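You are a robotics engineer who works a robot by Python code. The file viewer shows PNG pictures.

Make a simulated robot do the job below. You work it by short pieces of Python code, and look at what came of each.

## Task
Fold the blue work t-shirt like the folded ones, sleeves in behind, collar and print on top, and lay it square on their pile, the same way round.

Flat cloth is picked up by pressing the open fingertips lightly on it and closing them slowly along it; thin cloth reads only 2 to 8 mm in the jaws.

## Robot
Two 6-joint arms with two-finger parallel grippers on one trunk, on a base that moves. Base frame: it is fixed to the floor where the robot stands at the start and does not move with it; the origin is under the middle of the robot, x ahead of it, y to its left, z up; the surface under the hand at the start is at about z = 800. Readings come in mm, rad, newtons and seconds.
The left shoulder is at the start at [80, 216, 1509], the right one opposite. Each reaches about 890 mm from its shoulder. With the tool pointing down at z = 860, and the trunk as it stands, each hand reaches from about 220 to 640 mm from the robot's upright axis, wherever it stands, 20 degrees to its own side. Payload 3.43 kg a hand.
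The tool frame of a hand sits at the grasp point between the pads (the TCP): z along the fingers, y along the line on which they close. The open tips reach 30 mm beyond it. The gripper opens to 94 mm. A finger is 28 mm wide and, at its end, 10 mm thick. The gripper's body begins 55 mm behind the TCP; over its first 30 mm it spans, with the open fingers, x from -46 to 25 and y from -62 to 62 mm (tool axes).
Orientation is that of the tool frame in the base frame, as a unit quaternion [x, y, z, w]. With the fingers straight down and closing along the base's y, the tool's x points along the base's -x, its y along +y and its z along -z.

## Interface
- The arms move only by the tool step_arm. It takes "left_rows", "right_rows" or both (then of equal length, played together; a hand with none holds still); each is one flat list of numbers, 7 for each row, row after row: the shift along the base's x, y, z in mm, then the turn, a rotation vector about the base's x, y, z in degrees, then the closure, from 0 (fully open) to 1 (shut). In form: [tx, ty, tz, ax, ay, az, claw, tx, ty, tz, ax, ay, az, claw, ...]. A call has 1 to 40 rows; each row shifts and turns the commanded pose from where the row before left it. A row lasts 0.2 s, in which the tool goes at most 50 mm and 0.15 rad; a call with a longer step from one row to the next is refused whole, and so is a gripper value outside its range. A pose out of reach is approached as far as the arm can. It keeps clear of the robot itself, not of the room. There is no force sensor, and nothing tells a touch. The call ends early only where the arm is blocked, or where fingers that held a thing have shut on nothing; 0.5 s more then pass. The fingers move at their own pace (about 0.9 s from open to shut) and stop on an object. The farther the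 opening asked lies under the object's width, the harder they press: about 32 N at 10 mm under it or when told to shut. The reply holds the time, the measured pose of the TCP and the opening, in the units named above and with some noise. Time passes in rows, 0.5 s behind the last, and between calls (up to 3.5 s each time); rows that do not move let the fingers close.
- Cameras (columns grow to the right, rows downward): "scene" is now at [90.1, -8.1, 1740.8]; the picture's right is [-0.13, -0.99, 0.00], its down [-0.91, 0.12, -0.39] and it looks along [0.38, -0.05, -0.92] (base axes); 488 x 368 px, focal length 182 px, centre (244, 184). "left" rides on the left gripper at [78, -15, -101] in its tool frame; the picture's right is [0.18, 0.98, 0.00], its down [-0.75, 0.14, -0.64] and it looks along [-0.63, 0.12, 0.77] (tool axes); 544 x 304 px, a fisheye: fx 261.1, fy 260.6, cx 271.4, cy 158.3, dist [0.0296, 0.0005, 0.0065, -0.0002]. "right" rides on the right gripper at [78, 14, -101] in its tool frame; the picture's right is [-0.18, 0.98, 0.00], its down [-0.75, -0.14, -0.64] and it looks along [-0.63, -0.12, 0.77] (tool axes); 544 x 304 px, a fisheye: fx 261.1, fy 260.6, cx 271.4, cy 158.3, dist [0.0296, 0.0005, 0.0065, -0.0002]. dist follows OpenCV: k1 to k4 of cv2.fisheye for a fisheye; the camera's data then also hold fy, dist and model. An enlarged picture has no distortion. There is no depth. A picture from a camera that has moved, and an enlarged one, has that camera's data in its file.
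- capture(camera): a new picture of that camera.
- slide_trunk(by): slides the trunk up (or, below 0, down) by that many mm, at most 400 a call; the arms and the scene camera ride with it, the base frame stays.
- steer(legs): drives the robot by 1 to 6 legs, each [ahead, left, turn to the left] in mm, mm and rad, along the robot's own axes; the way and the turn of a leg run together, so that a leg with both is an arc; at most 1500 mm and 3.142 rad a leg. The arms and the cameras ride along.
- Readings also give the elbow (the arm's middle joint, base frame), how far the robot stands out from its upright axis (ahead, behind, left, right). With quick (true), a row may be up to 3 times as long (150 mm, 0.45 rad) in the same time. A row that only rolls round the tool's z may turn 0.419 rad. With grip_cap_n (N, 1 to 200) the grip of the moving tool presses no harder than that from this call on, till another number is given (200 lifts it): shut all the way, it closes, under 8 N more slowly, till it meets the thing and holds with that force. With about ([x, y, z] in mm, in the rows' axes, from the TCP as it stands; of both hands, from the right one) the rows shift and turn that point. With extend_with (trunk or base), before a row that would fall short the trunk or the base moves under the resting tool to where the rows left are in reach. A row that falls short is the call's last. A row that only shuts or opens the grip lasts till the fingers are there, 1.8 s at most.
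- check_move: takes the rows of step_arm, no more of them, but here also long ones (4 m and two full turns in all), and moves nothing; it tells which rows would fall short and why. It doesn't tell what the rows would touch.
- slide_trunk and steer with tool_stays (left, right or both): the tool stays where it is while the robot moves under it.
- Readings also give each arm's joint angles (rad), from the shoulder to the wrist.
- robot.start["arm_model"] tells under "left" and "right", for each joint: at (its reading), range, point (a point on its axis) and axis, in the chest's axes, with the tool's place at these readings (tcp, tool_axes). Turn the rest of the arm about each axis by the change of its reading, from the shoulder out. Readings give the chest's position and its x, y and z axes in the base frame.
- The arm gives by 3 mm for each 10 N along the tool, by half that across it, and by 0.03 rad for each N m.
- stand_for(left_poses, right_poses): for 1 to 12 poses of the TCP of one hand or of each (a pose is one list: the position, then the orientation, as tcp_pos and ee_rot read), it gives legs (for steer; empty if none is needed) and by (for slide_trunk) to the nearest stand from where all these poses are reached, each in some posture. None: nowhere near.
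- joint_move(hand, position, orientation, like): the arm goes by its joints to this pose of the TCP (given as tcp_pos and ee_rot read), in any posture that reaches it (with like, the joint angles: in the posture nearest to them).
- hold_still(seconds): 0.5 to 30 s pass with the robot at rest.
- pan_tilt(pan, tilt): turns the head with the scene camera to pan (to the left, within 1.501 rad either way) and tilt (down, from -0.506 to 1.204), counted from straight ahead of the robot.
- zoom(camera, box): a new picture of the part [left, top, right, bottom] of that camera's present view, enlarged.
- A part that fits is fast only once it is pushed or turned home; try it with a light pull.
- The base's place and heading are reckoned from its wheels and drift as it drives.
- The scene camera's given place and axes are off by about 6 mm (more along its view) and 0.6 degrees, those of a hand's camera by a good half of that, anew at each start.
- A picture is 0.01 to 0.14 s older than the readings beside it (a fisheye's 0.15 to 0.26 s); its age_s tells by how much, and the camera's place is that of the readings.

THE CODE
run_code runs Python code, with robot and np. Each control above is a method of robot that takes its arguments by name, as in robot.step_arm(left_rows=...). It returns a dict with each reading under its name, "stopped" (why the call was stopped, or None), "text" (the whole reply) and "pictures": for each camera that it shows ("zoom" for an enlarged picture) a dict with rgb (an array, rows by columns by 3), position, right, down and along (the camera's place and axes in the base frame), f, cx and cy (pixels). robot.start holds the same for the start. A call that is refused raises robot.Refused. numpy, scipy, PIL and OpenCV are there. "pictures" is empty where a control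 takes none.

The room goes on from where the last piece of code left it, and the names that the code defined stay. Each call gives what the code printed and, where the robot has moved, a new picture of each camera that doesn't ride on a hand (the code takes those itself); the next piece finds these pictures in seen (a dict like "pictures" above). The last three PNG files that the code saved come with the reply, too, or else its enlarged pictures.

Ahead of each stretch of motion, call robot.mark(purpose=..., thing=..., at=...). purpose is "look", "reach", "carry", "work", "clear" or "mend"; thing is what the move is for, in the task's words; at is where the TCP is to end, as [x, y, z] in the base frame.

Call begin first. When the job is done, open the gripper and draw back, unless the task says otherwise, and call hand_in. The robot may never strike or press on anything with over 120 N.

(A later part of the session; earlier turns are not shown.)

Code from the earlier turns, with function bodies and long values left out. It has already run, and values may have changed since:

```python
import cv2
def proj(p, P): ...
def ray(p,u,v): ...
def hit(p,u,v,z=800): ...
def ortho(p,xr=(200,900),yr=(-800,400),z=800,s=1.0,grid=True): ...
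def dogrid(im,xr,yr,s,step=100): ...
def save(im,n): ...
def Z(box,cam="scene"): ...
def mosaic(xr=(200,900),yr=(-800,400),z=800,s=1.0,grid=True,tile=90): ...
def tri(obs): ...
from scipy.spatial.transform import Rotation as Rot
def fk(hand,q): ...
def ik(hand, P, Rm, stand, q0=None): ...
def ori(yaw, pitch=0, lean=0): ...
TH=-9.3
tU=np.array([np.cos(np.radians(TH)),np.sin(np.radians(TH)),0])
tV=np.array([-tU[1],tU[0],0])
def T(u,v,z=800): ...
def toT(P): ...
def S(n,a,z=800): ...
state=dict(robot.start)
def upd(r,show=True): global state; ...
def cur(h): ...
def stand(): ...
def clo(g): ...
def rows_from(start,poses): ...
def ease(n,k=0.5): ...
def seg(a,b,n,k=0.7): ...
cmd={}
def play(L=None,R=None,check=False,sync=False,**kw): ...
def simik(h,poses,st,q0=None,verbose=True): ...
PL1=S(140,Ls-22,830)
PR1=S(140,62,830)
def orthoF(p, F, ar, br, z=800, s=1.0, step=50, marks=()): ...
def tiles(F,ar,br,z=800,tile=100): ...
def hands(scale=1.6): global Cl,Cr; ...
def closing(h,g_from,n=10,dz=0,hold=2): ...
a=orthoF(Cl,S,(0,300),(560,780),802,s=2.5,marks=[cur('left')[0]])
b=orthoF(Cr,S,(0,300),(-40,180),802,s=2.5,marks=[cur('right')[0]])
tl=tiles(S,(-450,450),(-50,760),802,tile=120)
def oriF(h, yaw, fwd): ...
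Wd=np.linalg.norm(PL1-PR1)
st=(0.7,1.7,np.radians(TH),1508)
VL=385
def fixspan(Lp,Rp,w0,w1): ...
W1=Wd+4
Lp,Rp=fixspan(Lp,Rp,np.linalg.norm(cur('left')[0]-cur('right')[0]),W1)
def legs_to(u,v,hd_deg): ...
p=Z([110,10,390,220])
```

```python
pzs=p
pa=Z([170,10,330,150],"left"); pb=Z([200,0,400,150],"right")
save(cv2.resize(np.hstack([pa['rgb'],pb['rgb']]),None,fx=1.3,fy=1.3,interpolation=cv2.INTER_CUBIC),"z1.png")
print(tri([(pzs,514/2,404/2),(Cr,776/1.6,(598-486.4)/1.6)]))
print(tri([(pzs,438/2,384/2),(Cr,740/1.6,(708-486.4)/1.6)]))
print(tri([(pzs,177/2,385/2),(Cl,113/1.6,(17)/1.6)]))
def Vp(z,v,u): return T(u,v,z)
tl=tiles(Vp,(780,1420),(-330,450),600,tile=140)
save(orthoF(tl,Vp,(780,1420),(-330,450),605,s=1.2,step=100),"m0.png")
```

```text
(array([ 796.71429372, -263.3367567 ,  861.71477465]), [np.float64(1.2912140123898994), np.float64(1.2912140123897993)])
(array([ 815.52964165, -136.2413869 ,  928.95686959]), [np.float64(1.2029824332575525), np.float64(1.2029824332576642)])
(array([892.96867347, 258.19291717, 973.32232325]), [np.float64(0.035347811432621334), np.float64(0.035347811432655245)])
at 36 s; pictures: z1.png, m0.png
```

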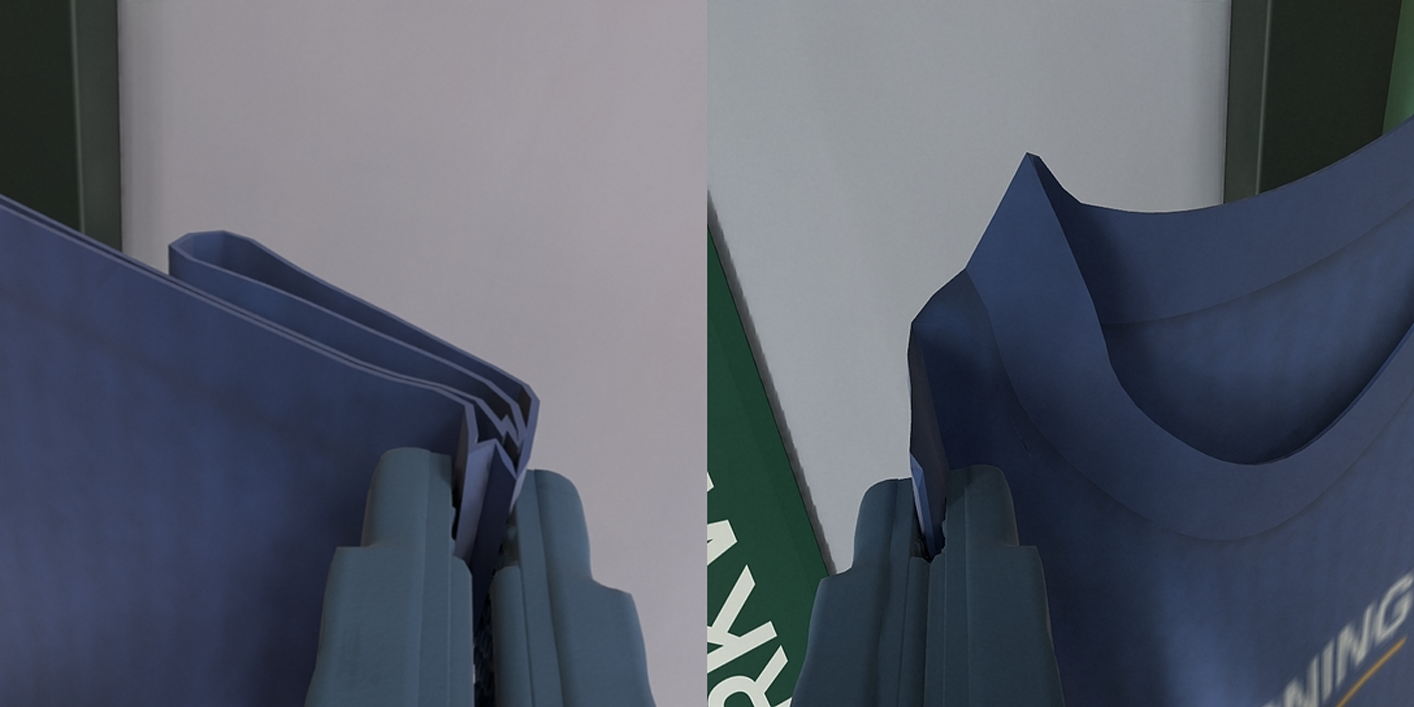

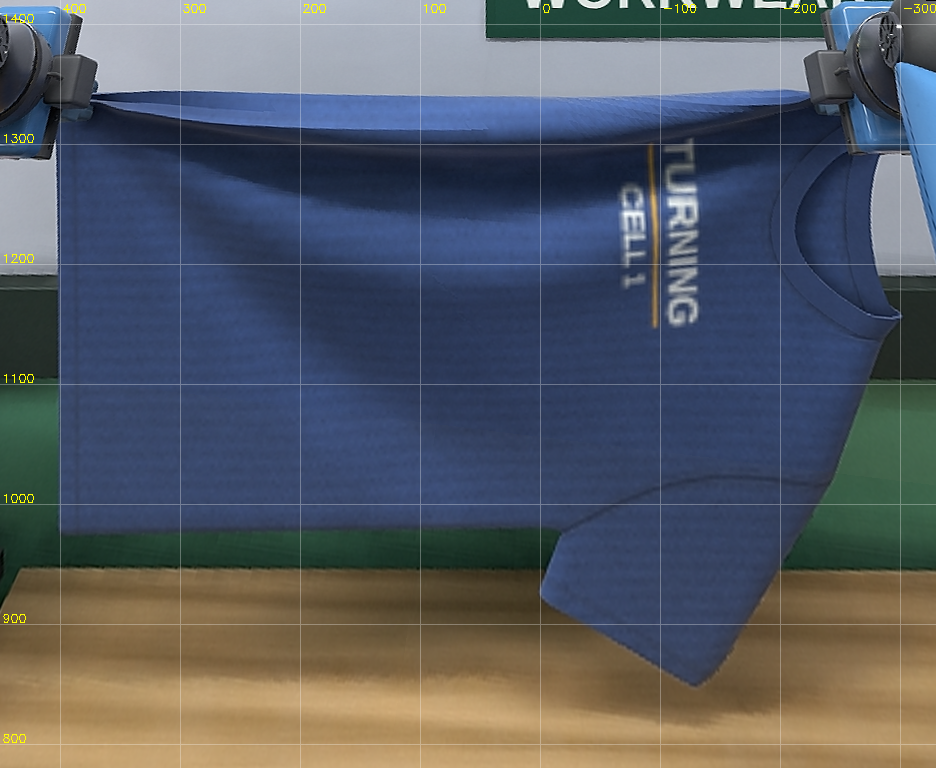

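```python
from scipy.interpolate import PchipInterpolator
def curve(keys,n,k=0.6,dims=None):
    K=np.array(keys,float); d=np.r_[0,np.cumsum(np.linalg.norm(np.diff(K[:,:dims or 2],axis=0),axis=1))]; d/=d[-1]
    return PchipInterpolator(d,K)(np.clip(ease(n,k),0,1))
def tip2tcp(P,R,d=30): return np.asarray(P)-d*R[:,2]
u0=toT(cur('left')[0])[0]+30*np.sin(np.radians(55)); z0=cur('left')[0][2]-30*np.cos(np.radians(55))
K=curve([(u0,z0,55),(590,1292,55),(545,1255,54),(330,1058,50),(150,885,45),(100,835,43),(66,814,42)],30,0.6)
Lp=[];Rp=[]
for u,z,f in K:
    a=oriF('left',TH,f); b=oriF('right',TH,f)
    Lp.append((tip2tcp(T(u,385.5,z),a),a,1)); Rp.append((tip2tcp(T(u,-239,z),b),b,1))
simik('left',Lp,stand()); simik('right',Rp,stand())
r=play(Lp,Rp,check=True,sync=True)
if 'every row is in reach' in r['text']:
    robot.mark(purpose="work",thing="blue work t-shirt: lay it face down with the first side folded in",at=Lp[-1][0].tolist())
    play(Lp,Rp,sync=True)
    hands()
    tl=tiles(T,(-50,750),(-400,520),802,tile=110)
    save(orthoF(tl,T,(-50,750),(-400,520),802,s=1.15,step=100),"m0.png")
```

```text
left max err 10.6 max dq 0.10 min elbow z 1145 qmin [ 0.2  -0.49  0.    1.37  0.17 -1.28 -3.  ] qmax [ 0.99  0.84  0.    1.97  0.83 -0.79 -1.73]
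right max err 4.7 max dq 0.11 min elbow z 1145 qmin [ 0.15 -0.55  0.    1.4   0.12 -1.29 -3.  ] qmax [ 0.89  0.83  0.    2.    0.86 -0.68 -1.69]
left hand would fall short: row 20, 21, 22, 23, 24, 25, 26, 27, 28, 29, 30 (row 20: the arm would meet the robot's body; short by 9.0 mm and 0.0 rad; no clear posture reaches the last pose from here; it does with the base 100.0 mm ahead and 0.0 to the left; it does with the tool turned by [0.332, 0.314, 0.244] rad about the base axes; with extend_with the robot looks for a place from which the rows are in reach)
right hand would fall short: row 21, 22, 23, 24, 25, 26, 27, 28, 29, 30 (row 21: the arm would meet the robot's body; short by 12.0 mm and 0.0 rad; no clear posture reaches the last pose from here; it does with the base 100.0 mm ahead and 0.0 to the left; it does with the tool turned by [-0.332, -0.314, -0.244] rad about the base axes; with extend_with the robot looks for a place from which the rows are in reach)
at 36 s; pictures: scene
```

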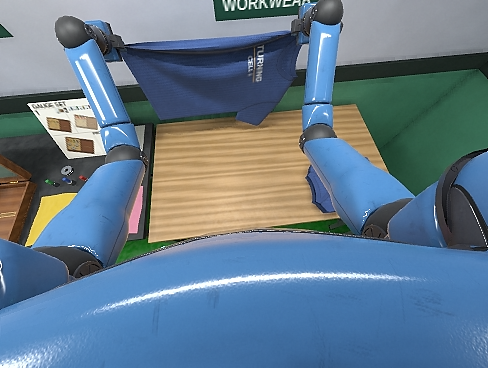

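```python
def laypath(ue,fe,lean=0,n=30):
    K=curve([(u0,z0,55,0),(592,1292,54,0),(550,1255,52,0),(335+(ue-66)*.5,1058,(52+fe)/2-3,lean*.5),(ue+84,885,fe,lean),(ue+34,835,fe,lean),(ue,812,fe,lean)],n,0.6)
    Lp=[];Rp=[]
    for u,z,f,l in K:
        a=oriF('left',TH,f); b=oriF('right',TH,f)
        a=Rot.from_rotvec(a[:,1]*np.radians(l)).as_matrix()@a; b=Rot.from_rotvec(b[:,1]*np.radians(l)).as_matrix()@b
        Lp.append((tip2tcp(T(u,385.5,z),a),a,1)); Rp.append((tip2tcp(T(u,-239,z),b),b,1))
    return Lp,Rp
for ue,fe,le in [(66,25,0),(66,15,0),(66,5,0),(90,25,0),(90,15,0),(110,25,0),(66,30,15),(66,30,-15),(66,30,25),(66,30,-25)]:
    Lp,Rp=laypath(ue,fe,le)
    r=robot.check_move(left_rows=rows_from(cur('left'),Lp),right_rows=rows_from(cur('right'),Rp))
    o=simik('left',Lp,stand(),verbose=False)
    print(ue,fe,le,(Lp[-1][1][:,2]@tV).round(2),(Rp[-1][1][:,2]@tV).round(2),o[-1][0].round(2),[l[:95] for l in r['text'].split('\n')])
```

```text
66 25 0 -0.0 -0.0 [ 0.76 -0.45  0.    1.68  0.37 -0.93 -2.51] ['left hand would fall short: row 24, 25, 26, 27, 28, 29, 30 (row 24: the arm would meet the robo', "right hand would fall short: row 25, 26, 27, 28, 29, 30 (row 25: the arm would meet the robot's"]
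66 15 0 0.0 0.0 [ 0.62 -0.39  0.    1.69  0.17 -1.09 -2.25] ["left hand would fall short: row 27, 28, 29, 30 (row 27: the arm would meet the robot's body; sh", "right hand would fall short: row 28, 29, 30 (row 28: the arm would meet the robot's body; short"]
66 5 0 -0.0 -0.0 [ 0.52 -0.31  0.    1.66  0.04 -1.27 -2.1 ] ['every row is in reach']
90 25 0 -0.0 -0.0 [ 0.67 -0.41  0.    1.65  0.33 -0.92 -2.4 ] ["left hand would fall short: row 26, 27, 28, 29, 30 (row 26: the arm would meet the robot's body", "right hand would fall short: row 27, 28, 29, 30 (row 27: the arm would meet the robot's body; s"]
90 15 0 0.0 0.0 [ 0.55 -0.34  0.    1.66  0.15 -1.1  -2.18] ["left hand would fall short: row 29, 30 (row 29: the arm would meet the robot's body; short by 7"]
110 25 0 -0.0 -0.0 [ 0.6  -0.37  0.    1.63  0.31 -0.92 -2.32] ["left hand would fall short: row 28, 29, 30 (row 28: the arm would meet the robot's body; short ", "right hand would fall short: row 29, 30 (row 29: the arm would meet the robot's body; short by "]
66 30 15 0.26 -0.26 [ 0.45 -0.54  0.    1.67 -0.04 -0.54 -1.93] ["left hand would fall short: row 27, 28, 29, 30 (row 27: the arm would meet the robot's body; sh"]
66 30 -15 -0.26 0.26 [ 1.03 -0.33  0.    1.55  0.61 -1.25 -2.88] ['left hand would fall short: row 24, 25, 26, 27, 28, 29, 30 (row 24: the arm would meet the robo', 'right hand would fall short: row 23, 24, 25, 26, 27, 28, 29, 30 (row 23: the arm would meet the']
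66 30 25 0.42 -0.42 [ 0.11 -0.53  0.    1.62 -0.68 -0.63 -1.09] ['every row is in reach']
66 30 -25 -0.42 0.42 [ 1.09 -0.22  0.    1.42  0.65 -1.44 -2.95] ["right hand would fall short: row 25, 26, 27, 28, 29, 30 (row 25: the arm would meet the robot's"]
at 36 s; pictures: scene
```

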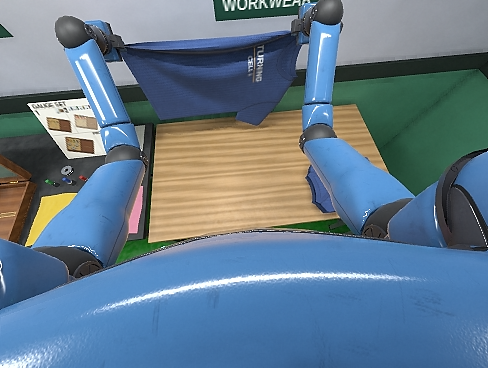

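```python
Lp,Rp=laypath(70,10,6)
r=play(Lp,Rp,check=True,sync=True)
if 'every row is in reach' in r['text']:
    robot.mark(purpose="work",thing="blue work t-shirt: lay it face down with the first side folded in",at=Lp[-1][0].tolist())
    play(Lp,Rp,sync=True)
    hands()
    tl=tiles(T,(-50,750),(-400,520),802,tile=110)
    save(orthoF(tl,T,(-50,750),(-400,520),802,s=1.15,step=100),"m0.png")
```

```text
left hand would fall short: row 30 (row 30: the arm would meet the robot's body; short by 9.0 mm and 0.0 rad; the last pose is in reach with the trunk moved by -250.0 mm; with extend_with the robot looks for a place from which the rows are in reach)
at 36 s; pictures: scene
```

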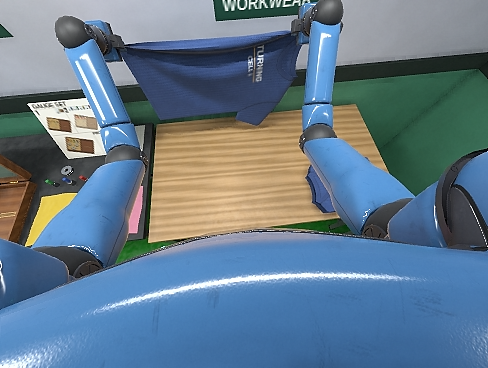

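```python
Lp,Rp=laypath(74,5,6)
ext=lambda p:[(p[-1][0]+np.array([0,0,30])-12*tU,p[-1][1],0.5)]
r=play(Lp+ext(Lp),Rp+ext(Rp),check=True,sync=True)
if 'every row is in reach' in r['text']:
    robot.mark(purpose="work",thing="blue work t-shirt: lay it face down with the first side folded in",at=Lp[-1][0].tolist())
    play(Lp,Rp,sync=True)
    hands()
    tl=tiles(T,(-50,750),(-400,520),802,tile=110)
    save(orthoF(tl,T,(-50,750),(-400,520),802,s=1.15,step=100),"m0.png")
```

```text
every row is in reach
t 42.7 stopped None
  left [361.2 328.6 841.8] uv [ 71.3 382.7] gap 4.7 q [0.407, -0.318, 0.0, 1.66, -0.063, -1.22, -1.958]
  right [ 260.6 -280.2  842.5] uv [  70.5 -234.4] gap 4.0 q [0.264, -0.347, 0.0, 1.684, -0.084, -1.222, -1.805]
  base [11.2, 57.8, -0.162] chest z 1508.7
at 43 s; pictures: scene, hands.png, m0.png
```

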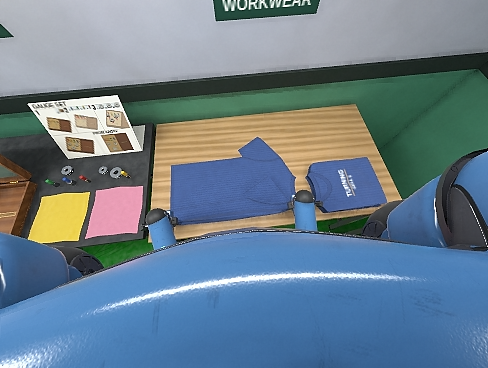

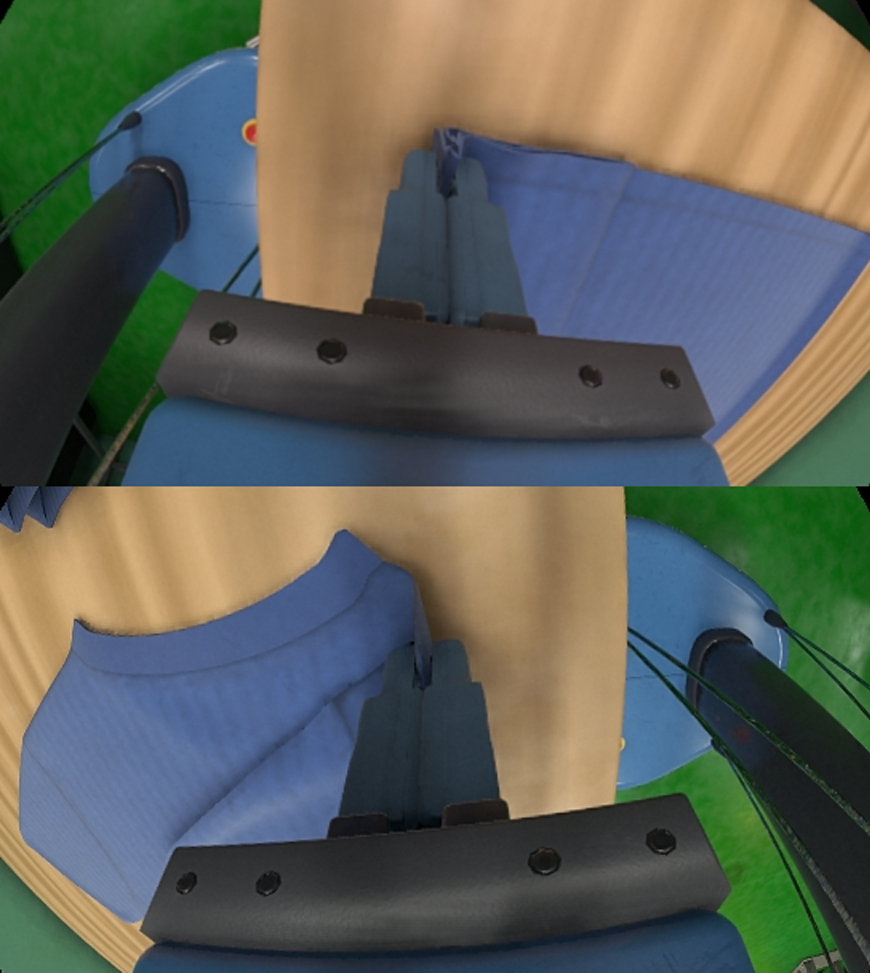

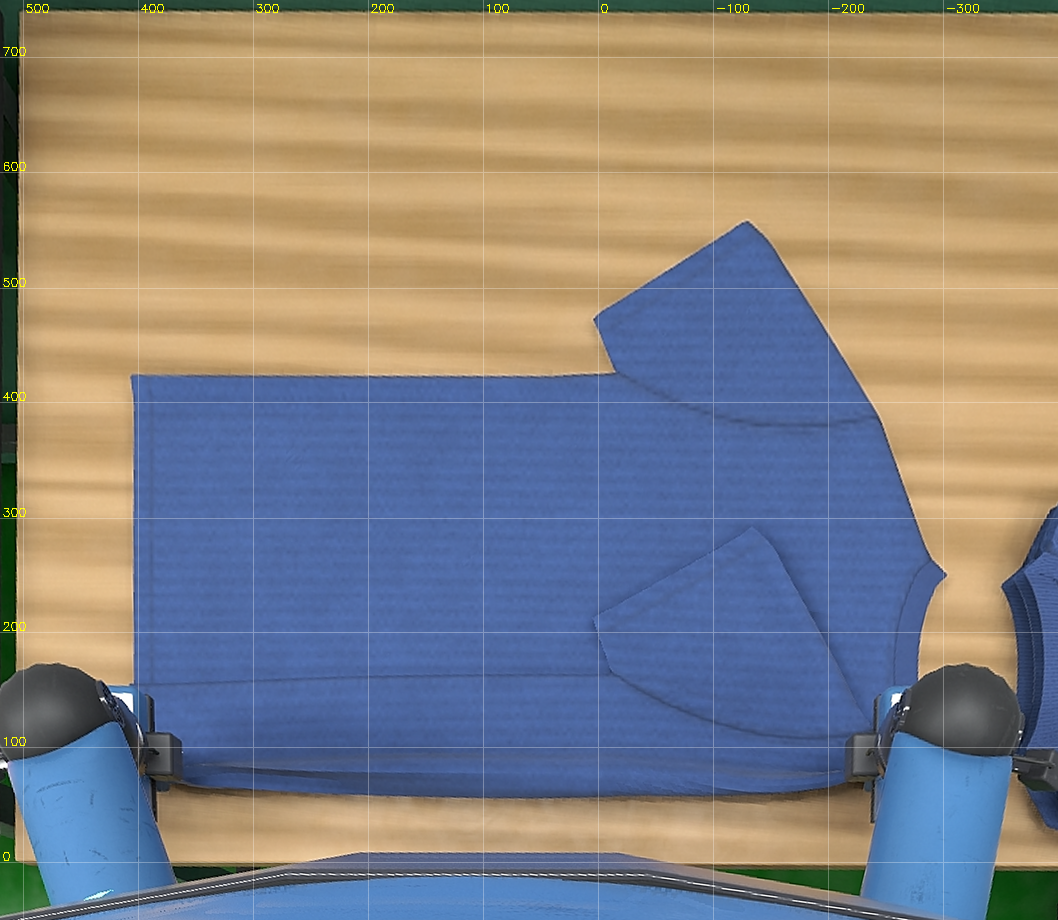

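```python
def rel(h):
    P,R,_=cmd[h]
    return [(P-4*tU+[0,0,1],R,clo(22)),(P-9*tU+[0,0,2],R,clo(36)),(P-12*tU+[0,0,3],R,clo(46)),(P-14*tU+[0,0,8],R,clo(50)),(P-16*tU+[0,0,22],R,clo(50)),(P-16*tU+[0,0,45],R,clo(50)),(P-5*tU+[0,0,75],R,clo(50)),(P+15*tU+[0,0,95],R,clo(50))]
Lp,Rp=rel('left'),rel('right')
r=play(Lp,Rp,check=True)
if 'every row is in reach' in r['text']:
    robot.mark(purpose="clear",thing="blue work t-shirt, first fold",at=Lp[-1][0].tolist())
    play(Lp,Rp)
    hands()
    tl=tiles(T,(-50,750),(-400,520),802,tile=110)
    save(orthoF(tl,T,(-50,650),(-400,520),802,s=1.15,step=100),"m0.png")
```

```text
left hand would fall short: row 6 (row 6: the arm would meet the robot's body; short by 23.0 mm and 0.0 rad; another posture of the arm reaches the last pose; with extend_with the robot looks for a place from which the rows are in reach)
at 43 s; pictures: scene
```

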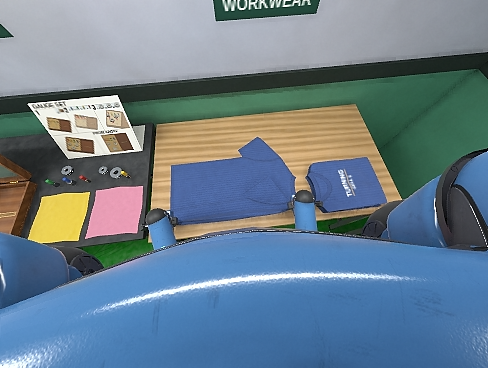

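```python
def rel(h):
    P,R,_=cmd[h]
    return [(P-4*tU+[0,0,1],R,clo(22)),(P-8*tU+[0,0,2],R,clo(36)),(P-11*tU+[0,0,3],R,clo(46)),(P-12*tU+[0,0,8],R,clo(50)),(P-11*tU+[0,0,22],R,clo(50)),(P-4*tU+[0,0,45],R,clo(50)),(P+10*tU+[0,0,72],R,clo(50)),(P+35*tU+[0,0,90],R,clo(50))]
Lp,Rp=rel('left'),rel('right')
r=play(Lp,Rp,check=True)
if 'every row is in reach' in r['text']:
    robot.mark(purpose="clear",thing="blue work t-shirt, first fold",at=Lp[-1][0].tolist())
    play(Lp,Rp)
    hands()
    tl=tiles(T,(-50,750),(-400,520),802,tile=110)
    save(orthoF(tl,T,(-50,650),(-400,520),802,s=1.15,step=100),"m0.png")
```

```text
every row is in reach
t 44.9 stopped None
  left [396.  322.9 931.6] uv [106.6 382.7] gap 50.4 q [0.354, -0.278, 0.0, 1.916, -0.065, -1.518, -1.918]
  right [ 296.1 -286.4  932.5] uv [ 106.5 -234.8] gap 50.0 q [0.227, -0.3, 0.0, 1.937, -0.082, -1.531, -1.794]
  base [11.3, 57.8, -0.162] chest z 1508.7
at 45 s; pictures: scene, hands.png, m0.png
```

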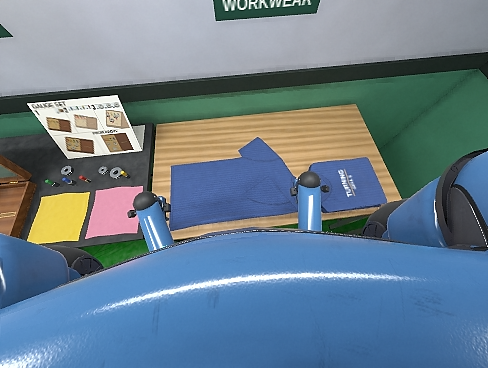

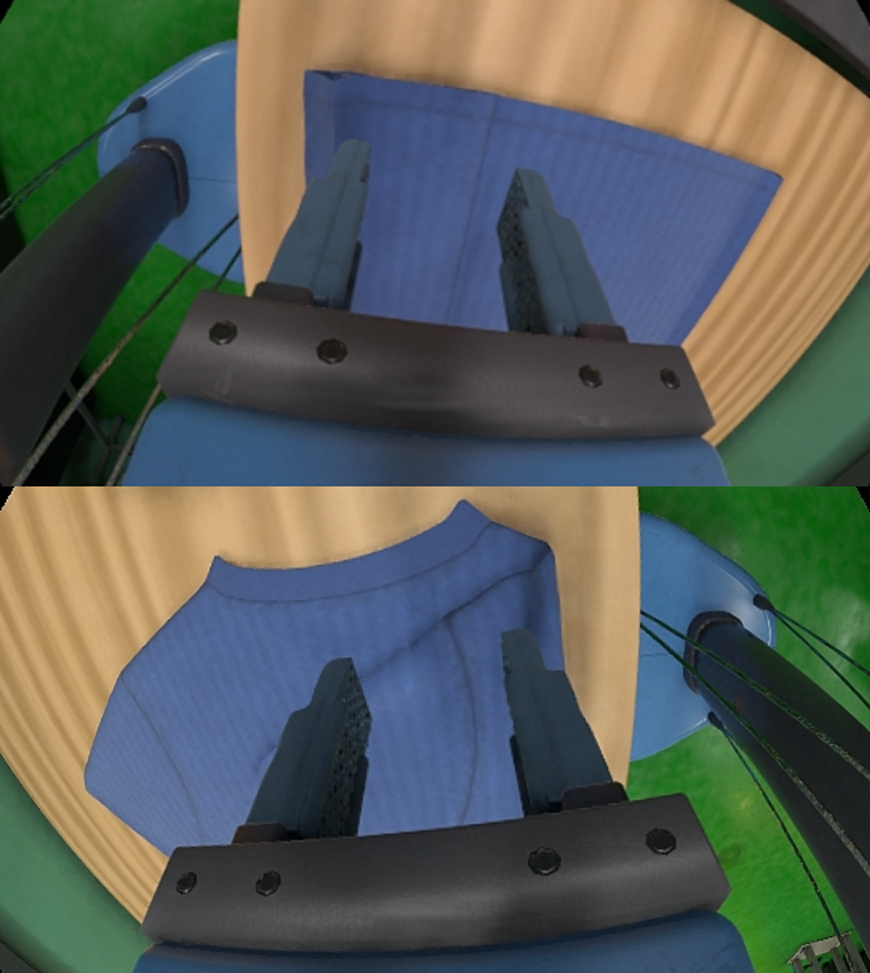

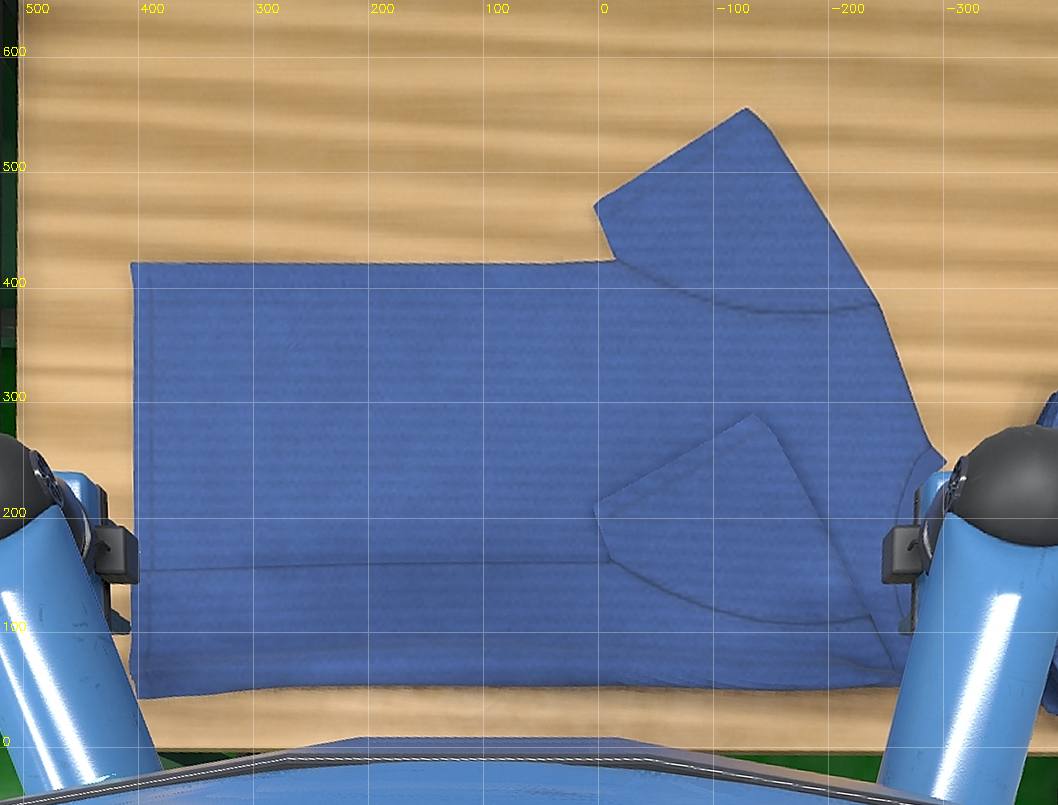

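```python
pa=Z([170,20,290,130],"left"); pb=Z([270,0,400,130],"right")
save(cv2.resize(np.hstack([pa['rgb'],pb['rgb']]),None,fx=1.3,fy=1.3,interpolation=cv2.INTER_CUBIC),"z1.png")
a=orthoF(Cl,T,(0,460),(200,450),803,s=2); b=orthoF(Cr,T,(0,460),(-330,-80),803,s=2)
save(np.hstack([a,b]),"h.png")
im=orthoF(tl,T,(0,200),(-330,430),806,s=1.8,step=0).astype(float)
im=np.clip((im-np.array([45,65,115]))*3.2+40,0,255).astype(np.uint8)
save(dogrid(im,(0,200),(-330,430),1.8,50),"m1.png")
```

```text
at 45 s; pictures: z1.png, h.png, m1.png
```

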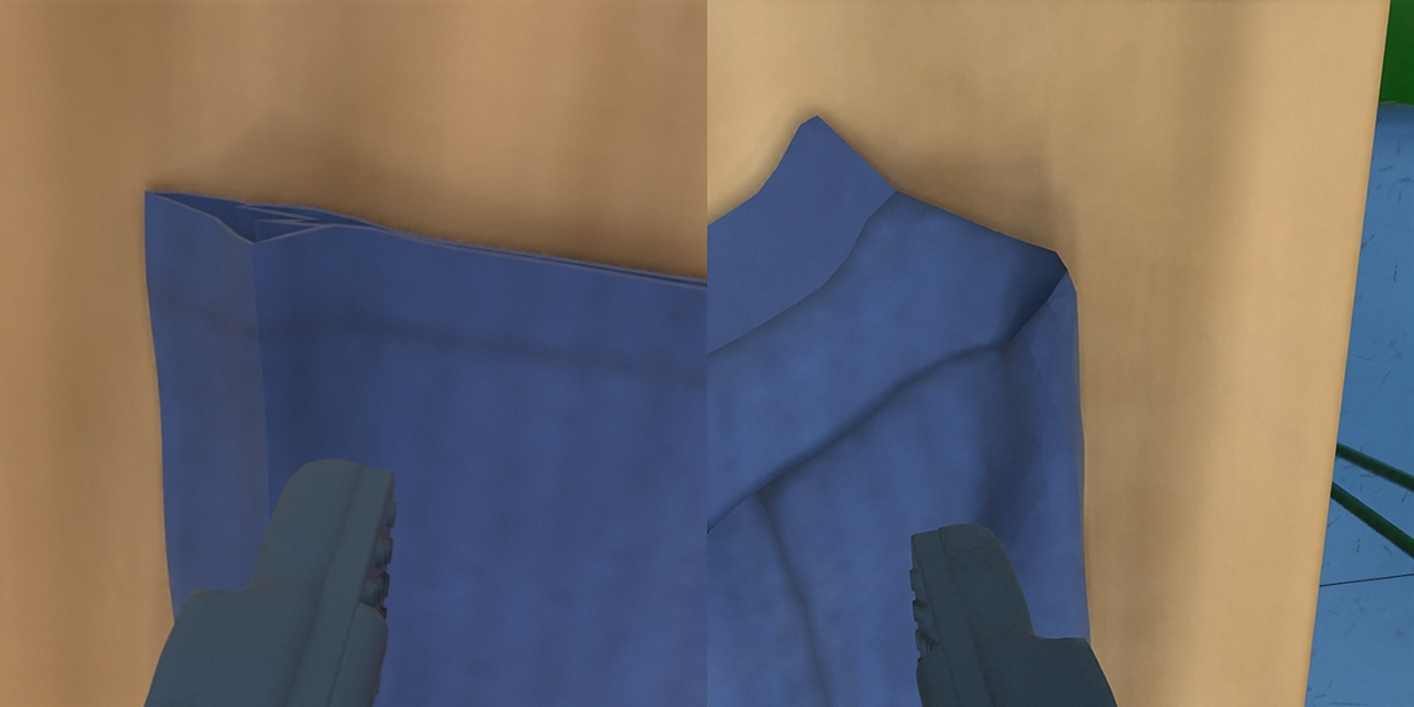

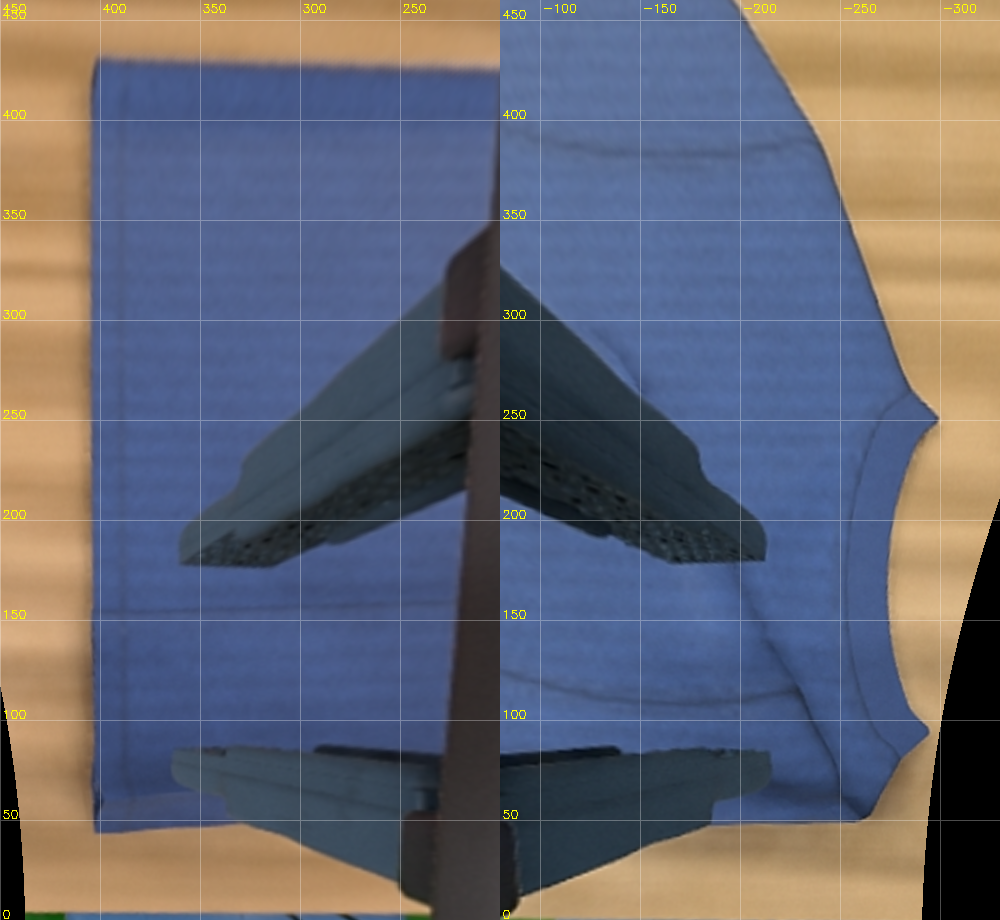

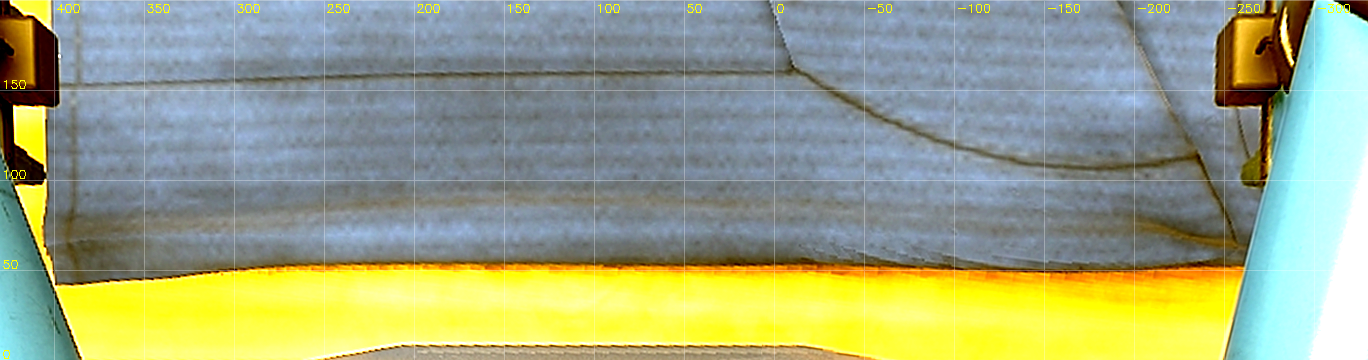

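```python
def stT(u,v,hd,zc): P=T(u,v); return (P[0],P[1],np.radians(TH+hd),zc)
def foldpath2(uL,vL,uR,vR,uLe,uRe,n=20,fL=35,fR=35,zL=816,zR=820):
    Lp=[];Rp=[]
    for s in ease(n,0.6):
        th=np.pi*s
        for out,h,ua,v,ue,fe,ze,kz in ((Lp,'left',uL,vL,uLe,fL,zL,1.0),(Rp,'right',uR,vR,uRe,fR,zR,0.85)):
            c=(ua+ue)/2; r=(ua-ue)/2
            u=c+r*np.cos(th); z=803+(ze-803)*s+kz*r*np.sin(th)
            f=fe*np.clip((s-0.05)/0.55,0,1); R=oriF(h,TH,f)
            out.append((tip2tcp(T(u,v,z),R),R,1))
    return Lp,Rp
for hd in [0,8,12,16,20]:
  for zc in [1180,1240,1300]:
    st=stT(-232,60,hd,zc)
    a=ik('left',T(395,383,833),oriF('left',TH,0),st,state['left_joint angles']); b=ik('right',T(516,-125,833),oriF('right',TH,0),st,state['right_joint angles'])
    a2=ik('left',T(395,383,873),oriF('left',TH,0),st,state['left_joint angles']); b2=ik('right',T(516,-125,873),oriF('right',TH,0),st,state['right_joint angles'])
    Lp,Rp=foldpath2(377,383,495,-125,279,161)
    oL=simik('left',Lp,st,a[0],False); oR=simik('right',Rp,st,b[0],False)
    print(hd,zc,'pinch',round(a[1],1),round(b[1],1),round(a2[1],1),round(b2[1],1),'elb',round(b[0][3],2),'fold errs',round(max(o[1] for o in oL),1),round(max(o[1] for o in oR),1),'R end',oR[-1][0].round(2),toT(oR[-1][2]).round(),oR[-1][2][2].round(),'min elz',round(min(o[2][2] for o in oR)),round(min(o[2][2] for o in oL)))
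```

```text
0 1180 pinch 10.3 0.1 32.3 0.0 elb 0.22 fold errs 24.4 340.6 R end [-0.32  1.14  0.    0.03 -0.33 -1.8  -1.03] [174. -46.] 1062.0 min elz 1062 820
0 1240 pinch 0.0 10.8 0.0 3.2 elb 0.22 fold errs 0.0 325.0 R end [-0.56  0.92  0.    0.03 -0.69 -1.64 -0.49] [111.   8.] 1049.0 min elz 1049 877
0 1300 pinch 0.0 25.4 0.0 15.2 elb 0.22 fold errs 0.0 7.8 R end [-0.17 -0.48  0.    2.33 -0.1  -1.24 -1.4 ] [-285. -178.] 962.0 min elz 936 936
8 1180 pinch 0.0 0.0 14.3 0.0 elb 0.8 fold errs 8.9 62.1 R end [-0.01 -0.35  0.    2.57 -0.1  -1.65 -1.46] [-213. -156.] 827.0 min elz 816 825
8 1240 pinch 0.0 0.0 0.0 0.0 elb 0.61 fold errs 0.0 31.8 R end [ 0.02 -0.53  0.    2.55 -0.07 -1.41 -1.46] [-274. -160.] 909.0 min elz 876 879
8 1300 pinch 0.0 5.2 0.0 0.0 elb 0.22 fold errs 0.0 324.5 R end [-0.72  0.22  0.    0.03 -1.95 -1.52  1.16] [-48. -55.] 955.0 min elz 955 937
12 1180 pinch 0.0 0.0 3.4 0.0 elb 0.93 fold errs 0.2 73.6 R end [ 0.11 -0.41  0.    2.57 -0.08 -1.59 -1.49] [-218. -145.] 833.0 min elz 816 828
12 1240 pinch 0.0 0.0 0.0 0.0 elb 0.78 fold errs 0.0 42.5 R end [ 0.14 -0.58  0.    2.57 -0.04 -1.37 -1.51] [-278. -146.] 917.0 min elz 876 881
12 1300 pinch 0.0 0.0 0.0 0.0 elb 0.48 fold errs 0.0 1.7 R end [ 0.14 -0.63  0.    2.4  -0.04 -1.16 -1.5 ] [-292. -147.] 985.0 min elz 936 939
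16 1180 pinch 0.0 0.0 0.0 0.0 elb 1.03 fold errs 0.0 84.3 R end [ 0.27 -0.48  0.    2.57 -0.   -1.49 -1.57] [-229. -126.] 841.0 min elz 816 831
16 1240 pinch 0.0 0.0 0.0 0.0 elb 0.9 fold errs 0.0 52.3 R end [ 0.28 -0.63  0.    2.57 -0.   -1.32 -1.57] [-281. -126.] 926.0 min elz 876 884
16 1300 pinch 0.0 0.0 0.0 0.0 elb 0.68 fold errs 0.0 10.8 R end [ 0.28 -0.67  0.    2.42 -0.   -1.13 -1.57] [-293. -126.] 994.0 min elz 937 941
20 1180 pinch 0.0 0.0 0.0 4.9 elb 1.12 fold errs 0.0 93.6 R end [ 0.54 -0.57  0.    2.57  0.16 -1.37 -1.75] [-244.  -85.] 855.0 min elz 816 835
20 1240 pinch 0.0 0.0 0.0 0.0 elb 1.0 fold errs 0.0 60.9 R end [ 0.44 -0.68  0.    2.57  0.06 -1.26 -1.67] [-282.  -96.] 935.0 min elz 876 887
20 1300 pinch 0.7 0.0 0.0 0.0 elb 0.81 fold errs 169.4 18.7 R end [ 0.44 -0.71  0.    2.43  0.06 -1.11 -1.67] [-292.  -97.] 1002.0 min elz 936 1155
at 45 s; pictures: none, as the robot has not moved
```

```python
PL2=T(395,383,830); PR2=T(516,-125,830)
robot.mark(purpose="reach",thing="blue work t-shirt, far hem corner and sleeve tip",at=PR2.tolist())
upd(robot.steer(legs=[[0,0,float(np.radians(13))]])); cmd.clear()
DZ=state['chest position'][2]-1295
def arcseg(h,goal,n,c0,pw=1.5,k=0.6):
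    ps=seg((*cur(h),c0),goal,n,k); z0=cur(h)[0][2]; out=[]
    for (P,R,c),s in zip(ps,ease(n,k)):
        P=P.copy(); P[2]=z0+(goal[0][2]-z0)*s**pw; out.append((P,R,c))
    return out
Lp=arcseg('left',(PL2+[0,0,DZ+40],oriF('left',TH,0),clo(42)),12,clo(50))
Rp=arcseg('right',(PR2+[0,0,DZ+40],oriF('right',TH,0),clo(46)),12,clo(50))
simik('left',Lp,stand()); simik('right',Rp,stand())
r=play(Lp,Rp,check=True,sync=True)
if 'every row is in reach' in r['text']:
    play(Lp,Rp,sync=True)
    upd(robot.slide_trunk(by=-DZ)); cmd.clear()
    hands()
    a=orthoF(Cl,T,(300,480),(280,460),803,s=3,marks=[cur('left')[0]]); b=orthoF(Cr,T,(420,600),(-220,-40),803,s=3,marks=[cur('right')[0]])
    save(np.hstack([a,b]),"h.png")
```

```text
t 46.6 stopped None
  left [326.7 403.2 931.1] uv [ 25.2 450.7] gap 50.4 q [0.356, -0.278, 0.0, 1.916, -0.063, -1.518, -1.922]
  right [ 365.4 -213.5  932.3] uv [ 163.1 -151.6] gap 50.0 q [0.227, -0.302, 0.0, 1.937, -0.082, -1.529, -1.794]
  base [6.9, 55.3, 0.062] chest z 1508.7
left max err 0.0 max dq 0.13 min elbow z 1145 qmin [-0.06 -0.23  0.    0.89 -0.06 -1.76 -1.9 ] qmax [ 0.32  0.81  0.    1.88  0.   -1.54 -1.73]
right max err 0.0 max dq 0.15 min elbow z 1145 qmin [ 0.21 -0.25  0.    0.72 -0.08 -1.74 -1.77] qmax [ 0.22  0.89  0.    1.9  -0.   -1.55 -1.55]
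every row is in reach
t 49.6 stopped None
  left [ 680.3  276.2 1084.5] uv [394.7 382.5] gap 41.4 q [-0.065, 0.792, 0.0, 0.922, -0.002, -1.71, -1.728]
  right [ 717.5 -244.1 1084.4] uv [ 515.5 -124.9] gap 47.2 q [0.209, 0.874, 0.0, 0.766, 0.002, -1.637, -1.557]
  base [6.9, 55.3, 0.062] chest z 1508.7
t 52.9 stopped None
  left [680.8 276.1 871.3] uv [395.2 382.5] gap 41.4 q [-0.065, 0.794, 0.0, 0.92, -0.002, -1.71, -1.728]
  right [ 718.2 -244.1  871. ] uv [ 516.2 -124.8] gap 47.2 q [0.209, 0.876, 0.0, 0.761, 0.002, -1.635, -1.557]
  base [6.9, 55.3, 0.062] chest z 1295.1
at 53 s; pictures: scene, hands.png, h.png
```

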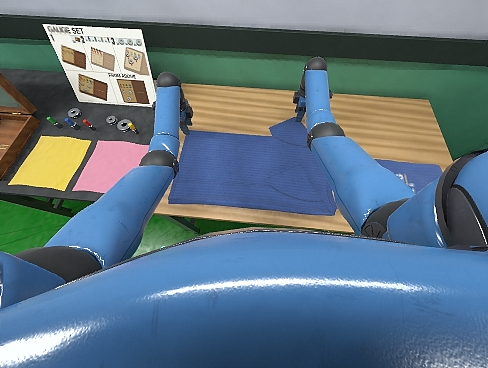

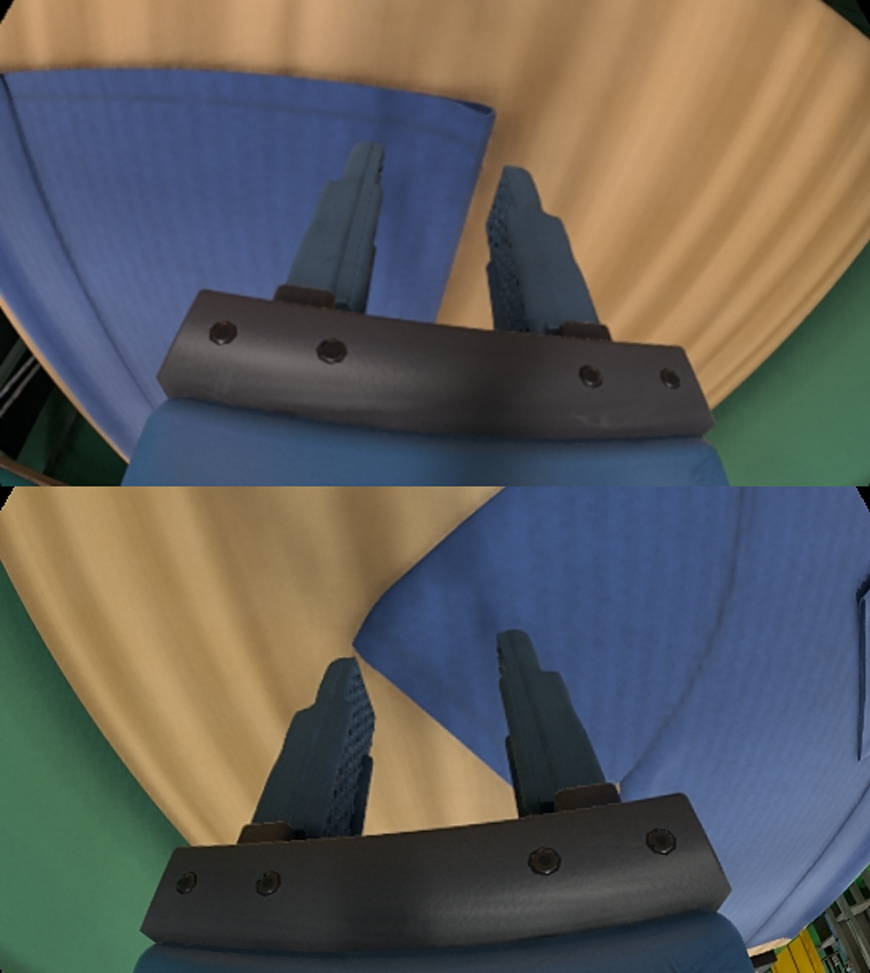

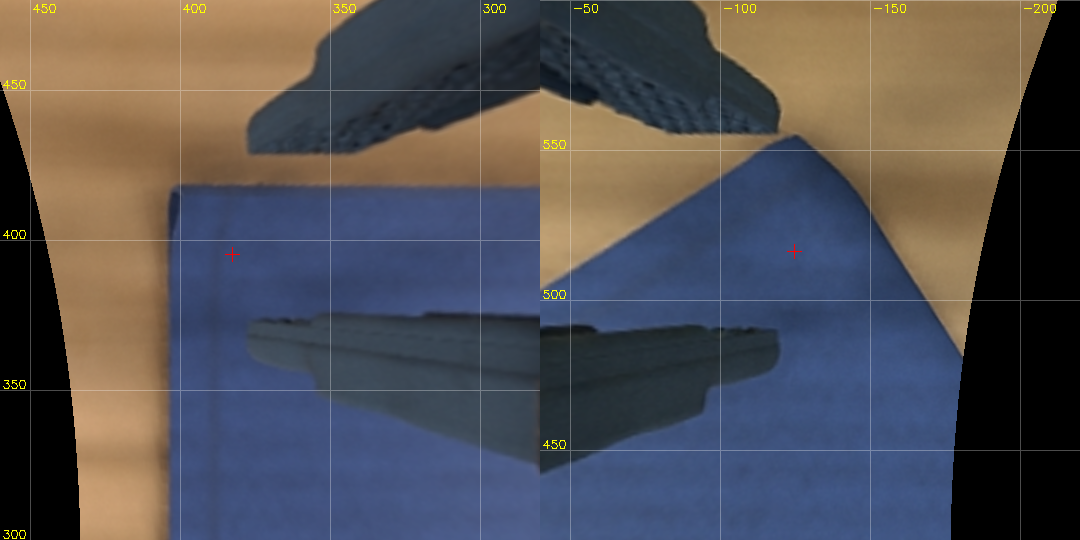

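```python
PL2=T(388,384,830); PR2=T(516,-124,830)
gl,gr=41.4,47.2
def pinch(h,P,R,g,dirn,nd=5,nc=7,c0=None):
    c=clo(g) if c0 is None else c0
    ps=seg((*cur(h),c),(P,R,c),nd,1.0); ps.append(ps[-1])
    for i in range(1,nc+1):
        gg=g+(13-g)*i/nc
        ps.append((P+dirn*(g-gg)/2,R,clo(gg)))
    ps.append((P+dirn*(g-7)/2,R,1.0)); ps.append(ps[-1])
    return ps
Lp=pinch('left',PL2,oriF('left',TH,0),42,-tU); Rp=pinch('right',PR2,oriF('right',TH,0),46,-tU)
r=play(Lp,Rp,check=True,sync=True)
if 'every row is in reach' in r['text']:
    play(Lp,Rp,sync=True)
    hands()
    pa=Z([220,40,340,160],"left"); pb=Z([200,50,320,170],"right")
    save(np.hstack([pa['rgb'],pb['rgb']]),"z1.png")
    tl=tiles(T,(-50,650),(-400,520),802,tile=120)
    save(orthoF(tl,T,(-50,650),(-400,520),802,s=1.15,step=100),"m0.png")
```

```text
every row is in reach
t 56.0 stopped None
  left [657.7 281.3 832.7] uv [371.6 383.9] gap 5.4 q [-0.056, 0.702, 0.0, 0.969, -0.002, -1.67, -1.744]
  right [ 700.2 -240.2  832.7] uv [ 497.8 -123.9] gap 4.3 q [0.206, 0.792, 0.0, 0.803, -0.005, -1.587, -1.553]
  base [6.9, 55.3, 0.062] chest z 1295.1
at 56 s; pictures: scene, hands.png, z1.png, m0.png
```

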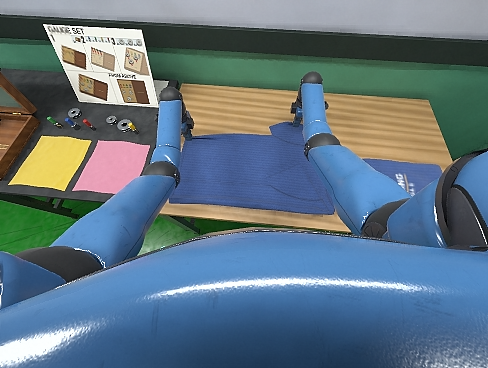

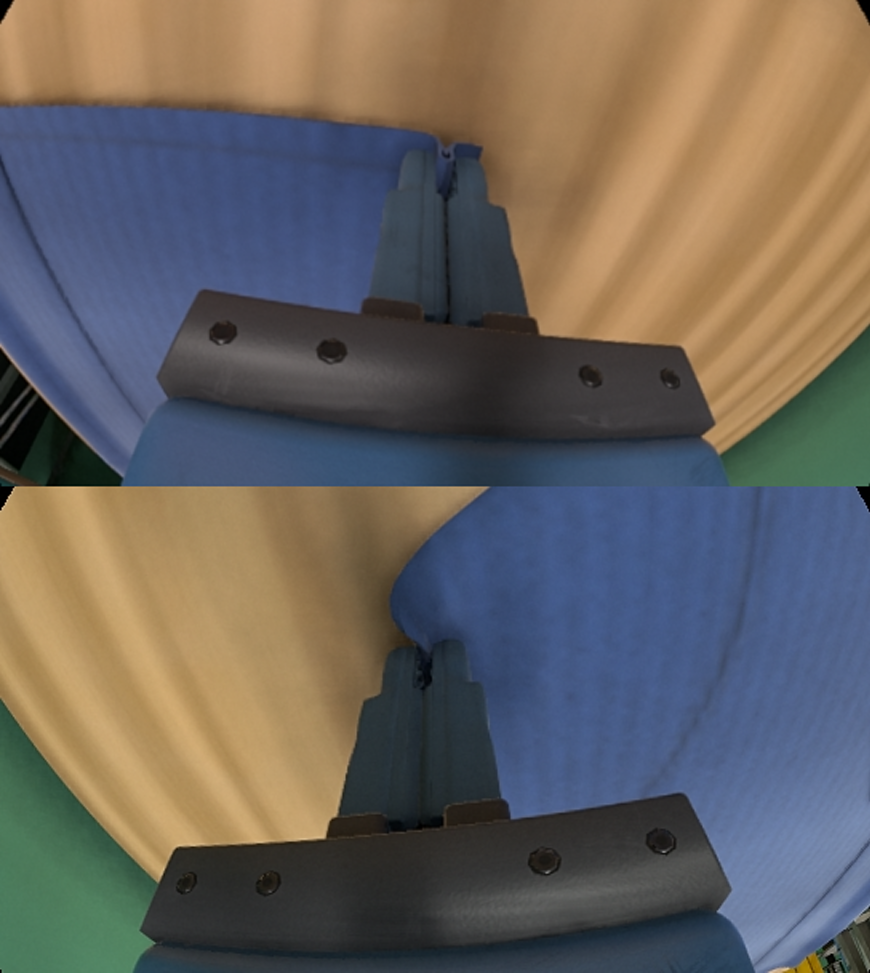

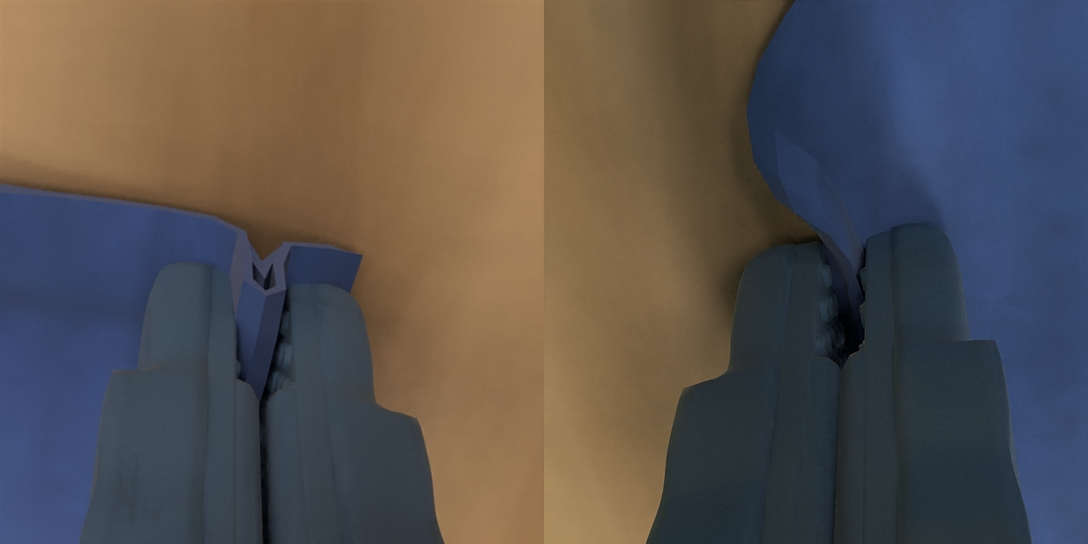

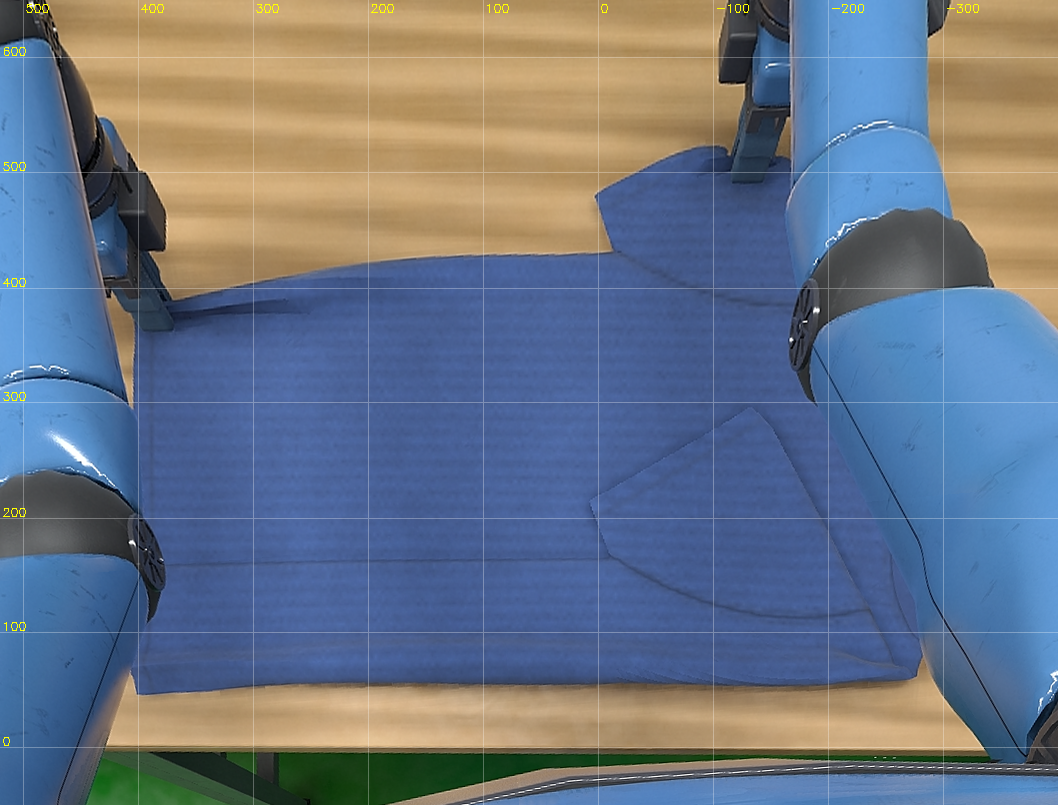

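```python
Lp,Rp=foldpath2(371.5,384,497.5,-124,279,168,n=22,fL=35,fR=25,zL=816,zR=820)
simik('left',Lp,stand()); simik('right',Rp,stand())
r=play(Lp,Rp,check=True)
if 'every row is in reach' in r['text']:
    robot.mark(purpose="work",thing="blue work t-shirt: fold the second side and sleeve in",at=Rp[-1][0].tolist())
    play(Lp,Rp)
    hands()
    tl=tiles(T,(-50,650),(-400,520),802,tile=120)
    save(orthoF(tl,T,(-50,550),(-400,520),805,s=1.15,step=100),"m0.png")
```

```text
left max err 0.0 max dq 0.10 min elbow z 935 qmin [-0.05  0.04  0.    0.96  0.   -1.71 -1.84] qmax [ 0.06  0.71  0.    1.91  0.16 -1.33 -1.74]
right max err 12.2 max dq 0.17 min elbow z 931 qmin [ 0.15 -0.47  0.    0.81 -0.03 -2.01 -1.55] qmax [ 0.2   0.81  0.    2.53 -0.   -1.49 -1.5 ]
right hand would fall short: row 9, 10, 11 (row 9: joint 5 at its end (1 is at the shoulder); short by 29.0 mm and 0.035 rad; another posture of the arm reaches the last pose; with extend_with the robot looks for a place from which the rows are in reach)
at 56 s; pictures: scene
```

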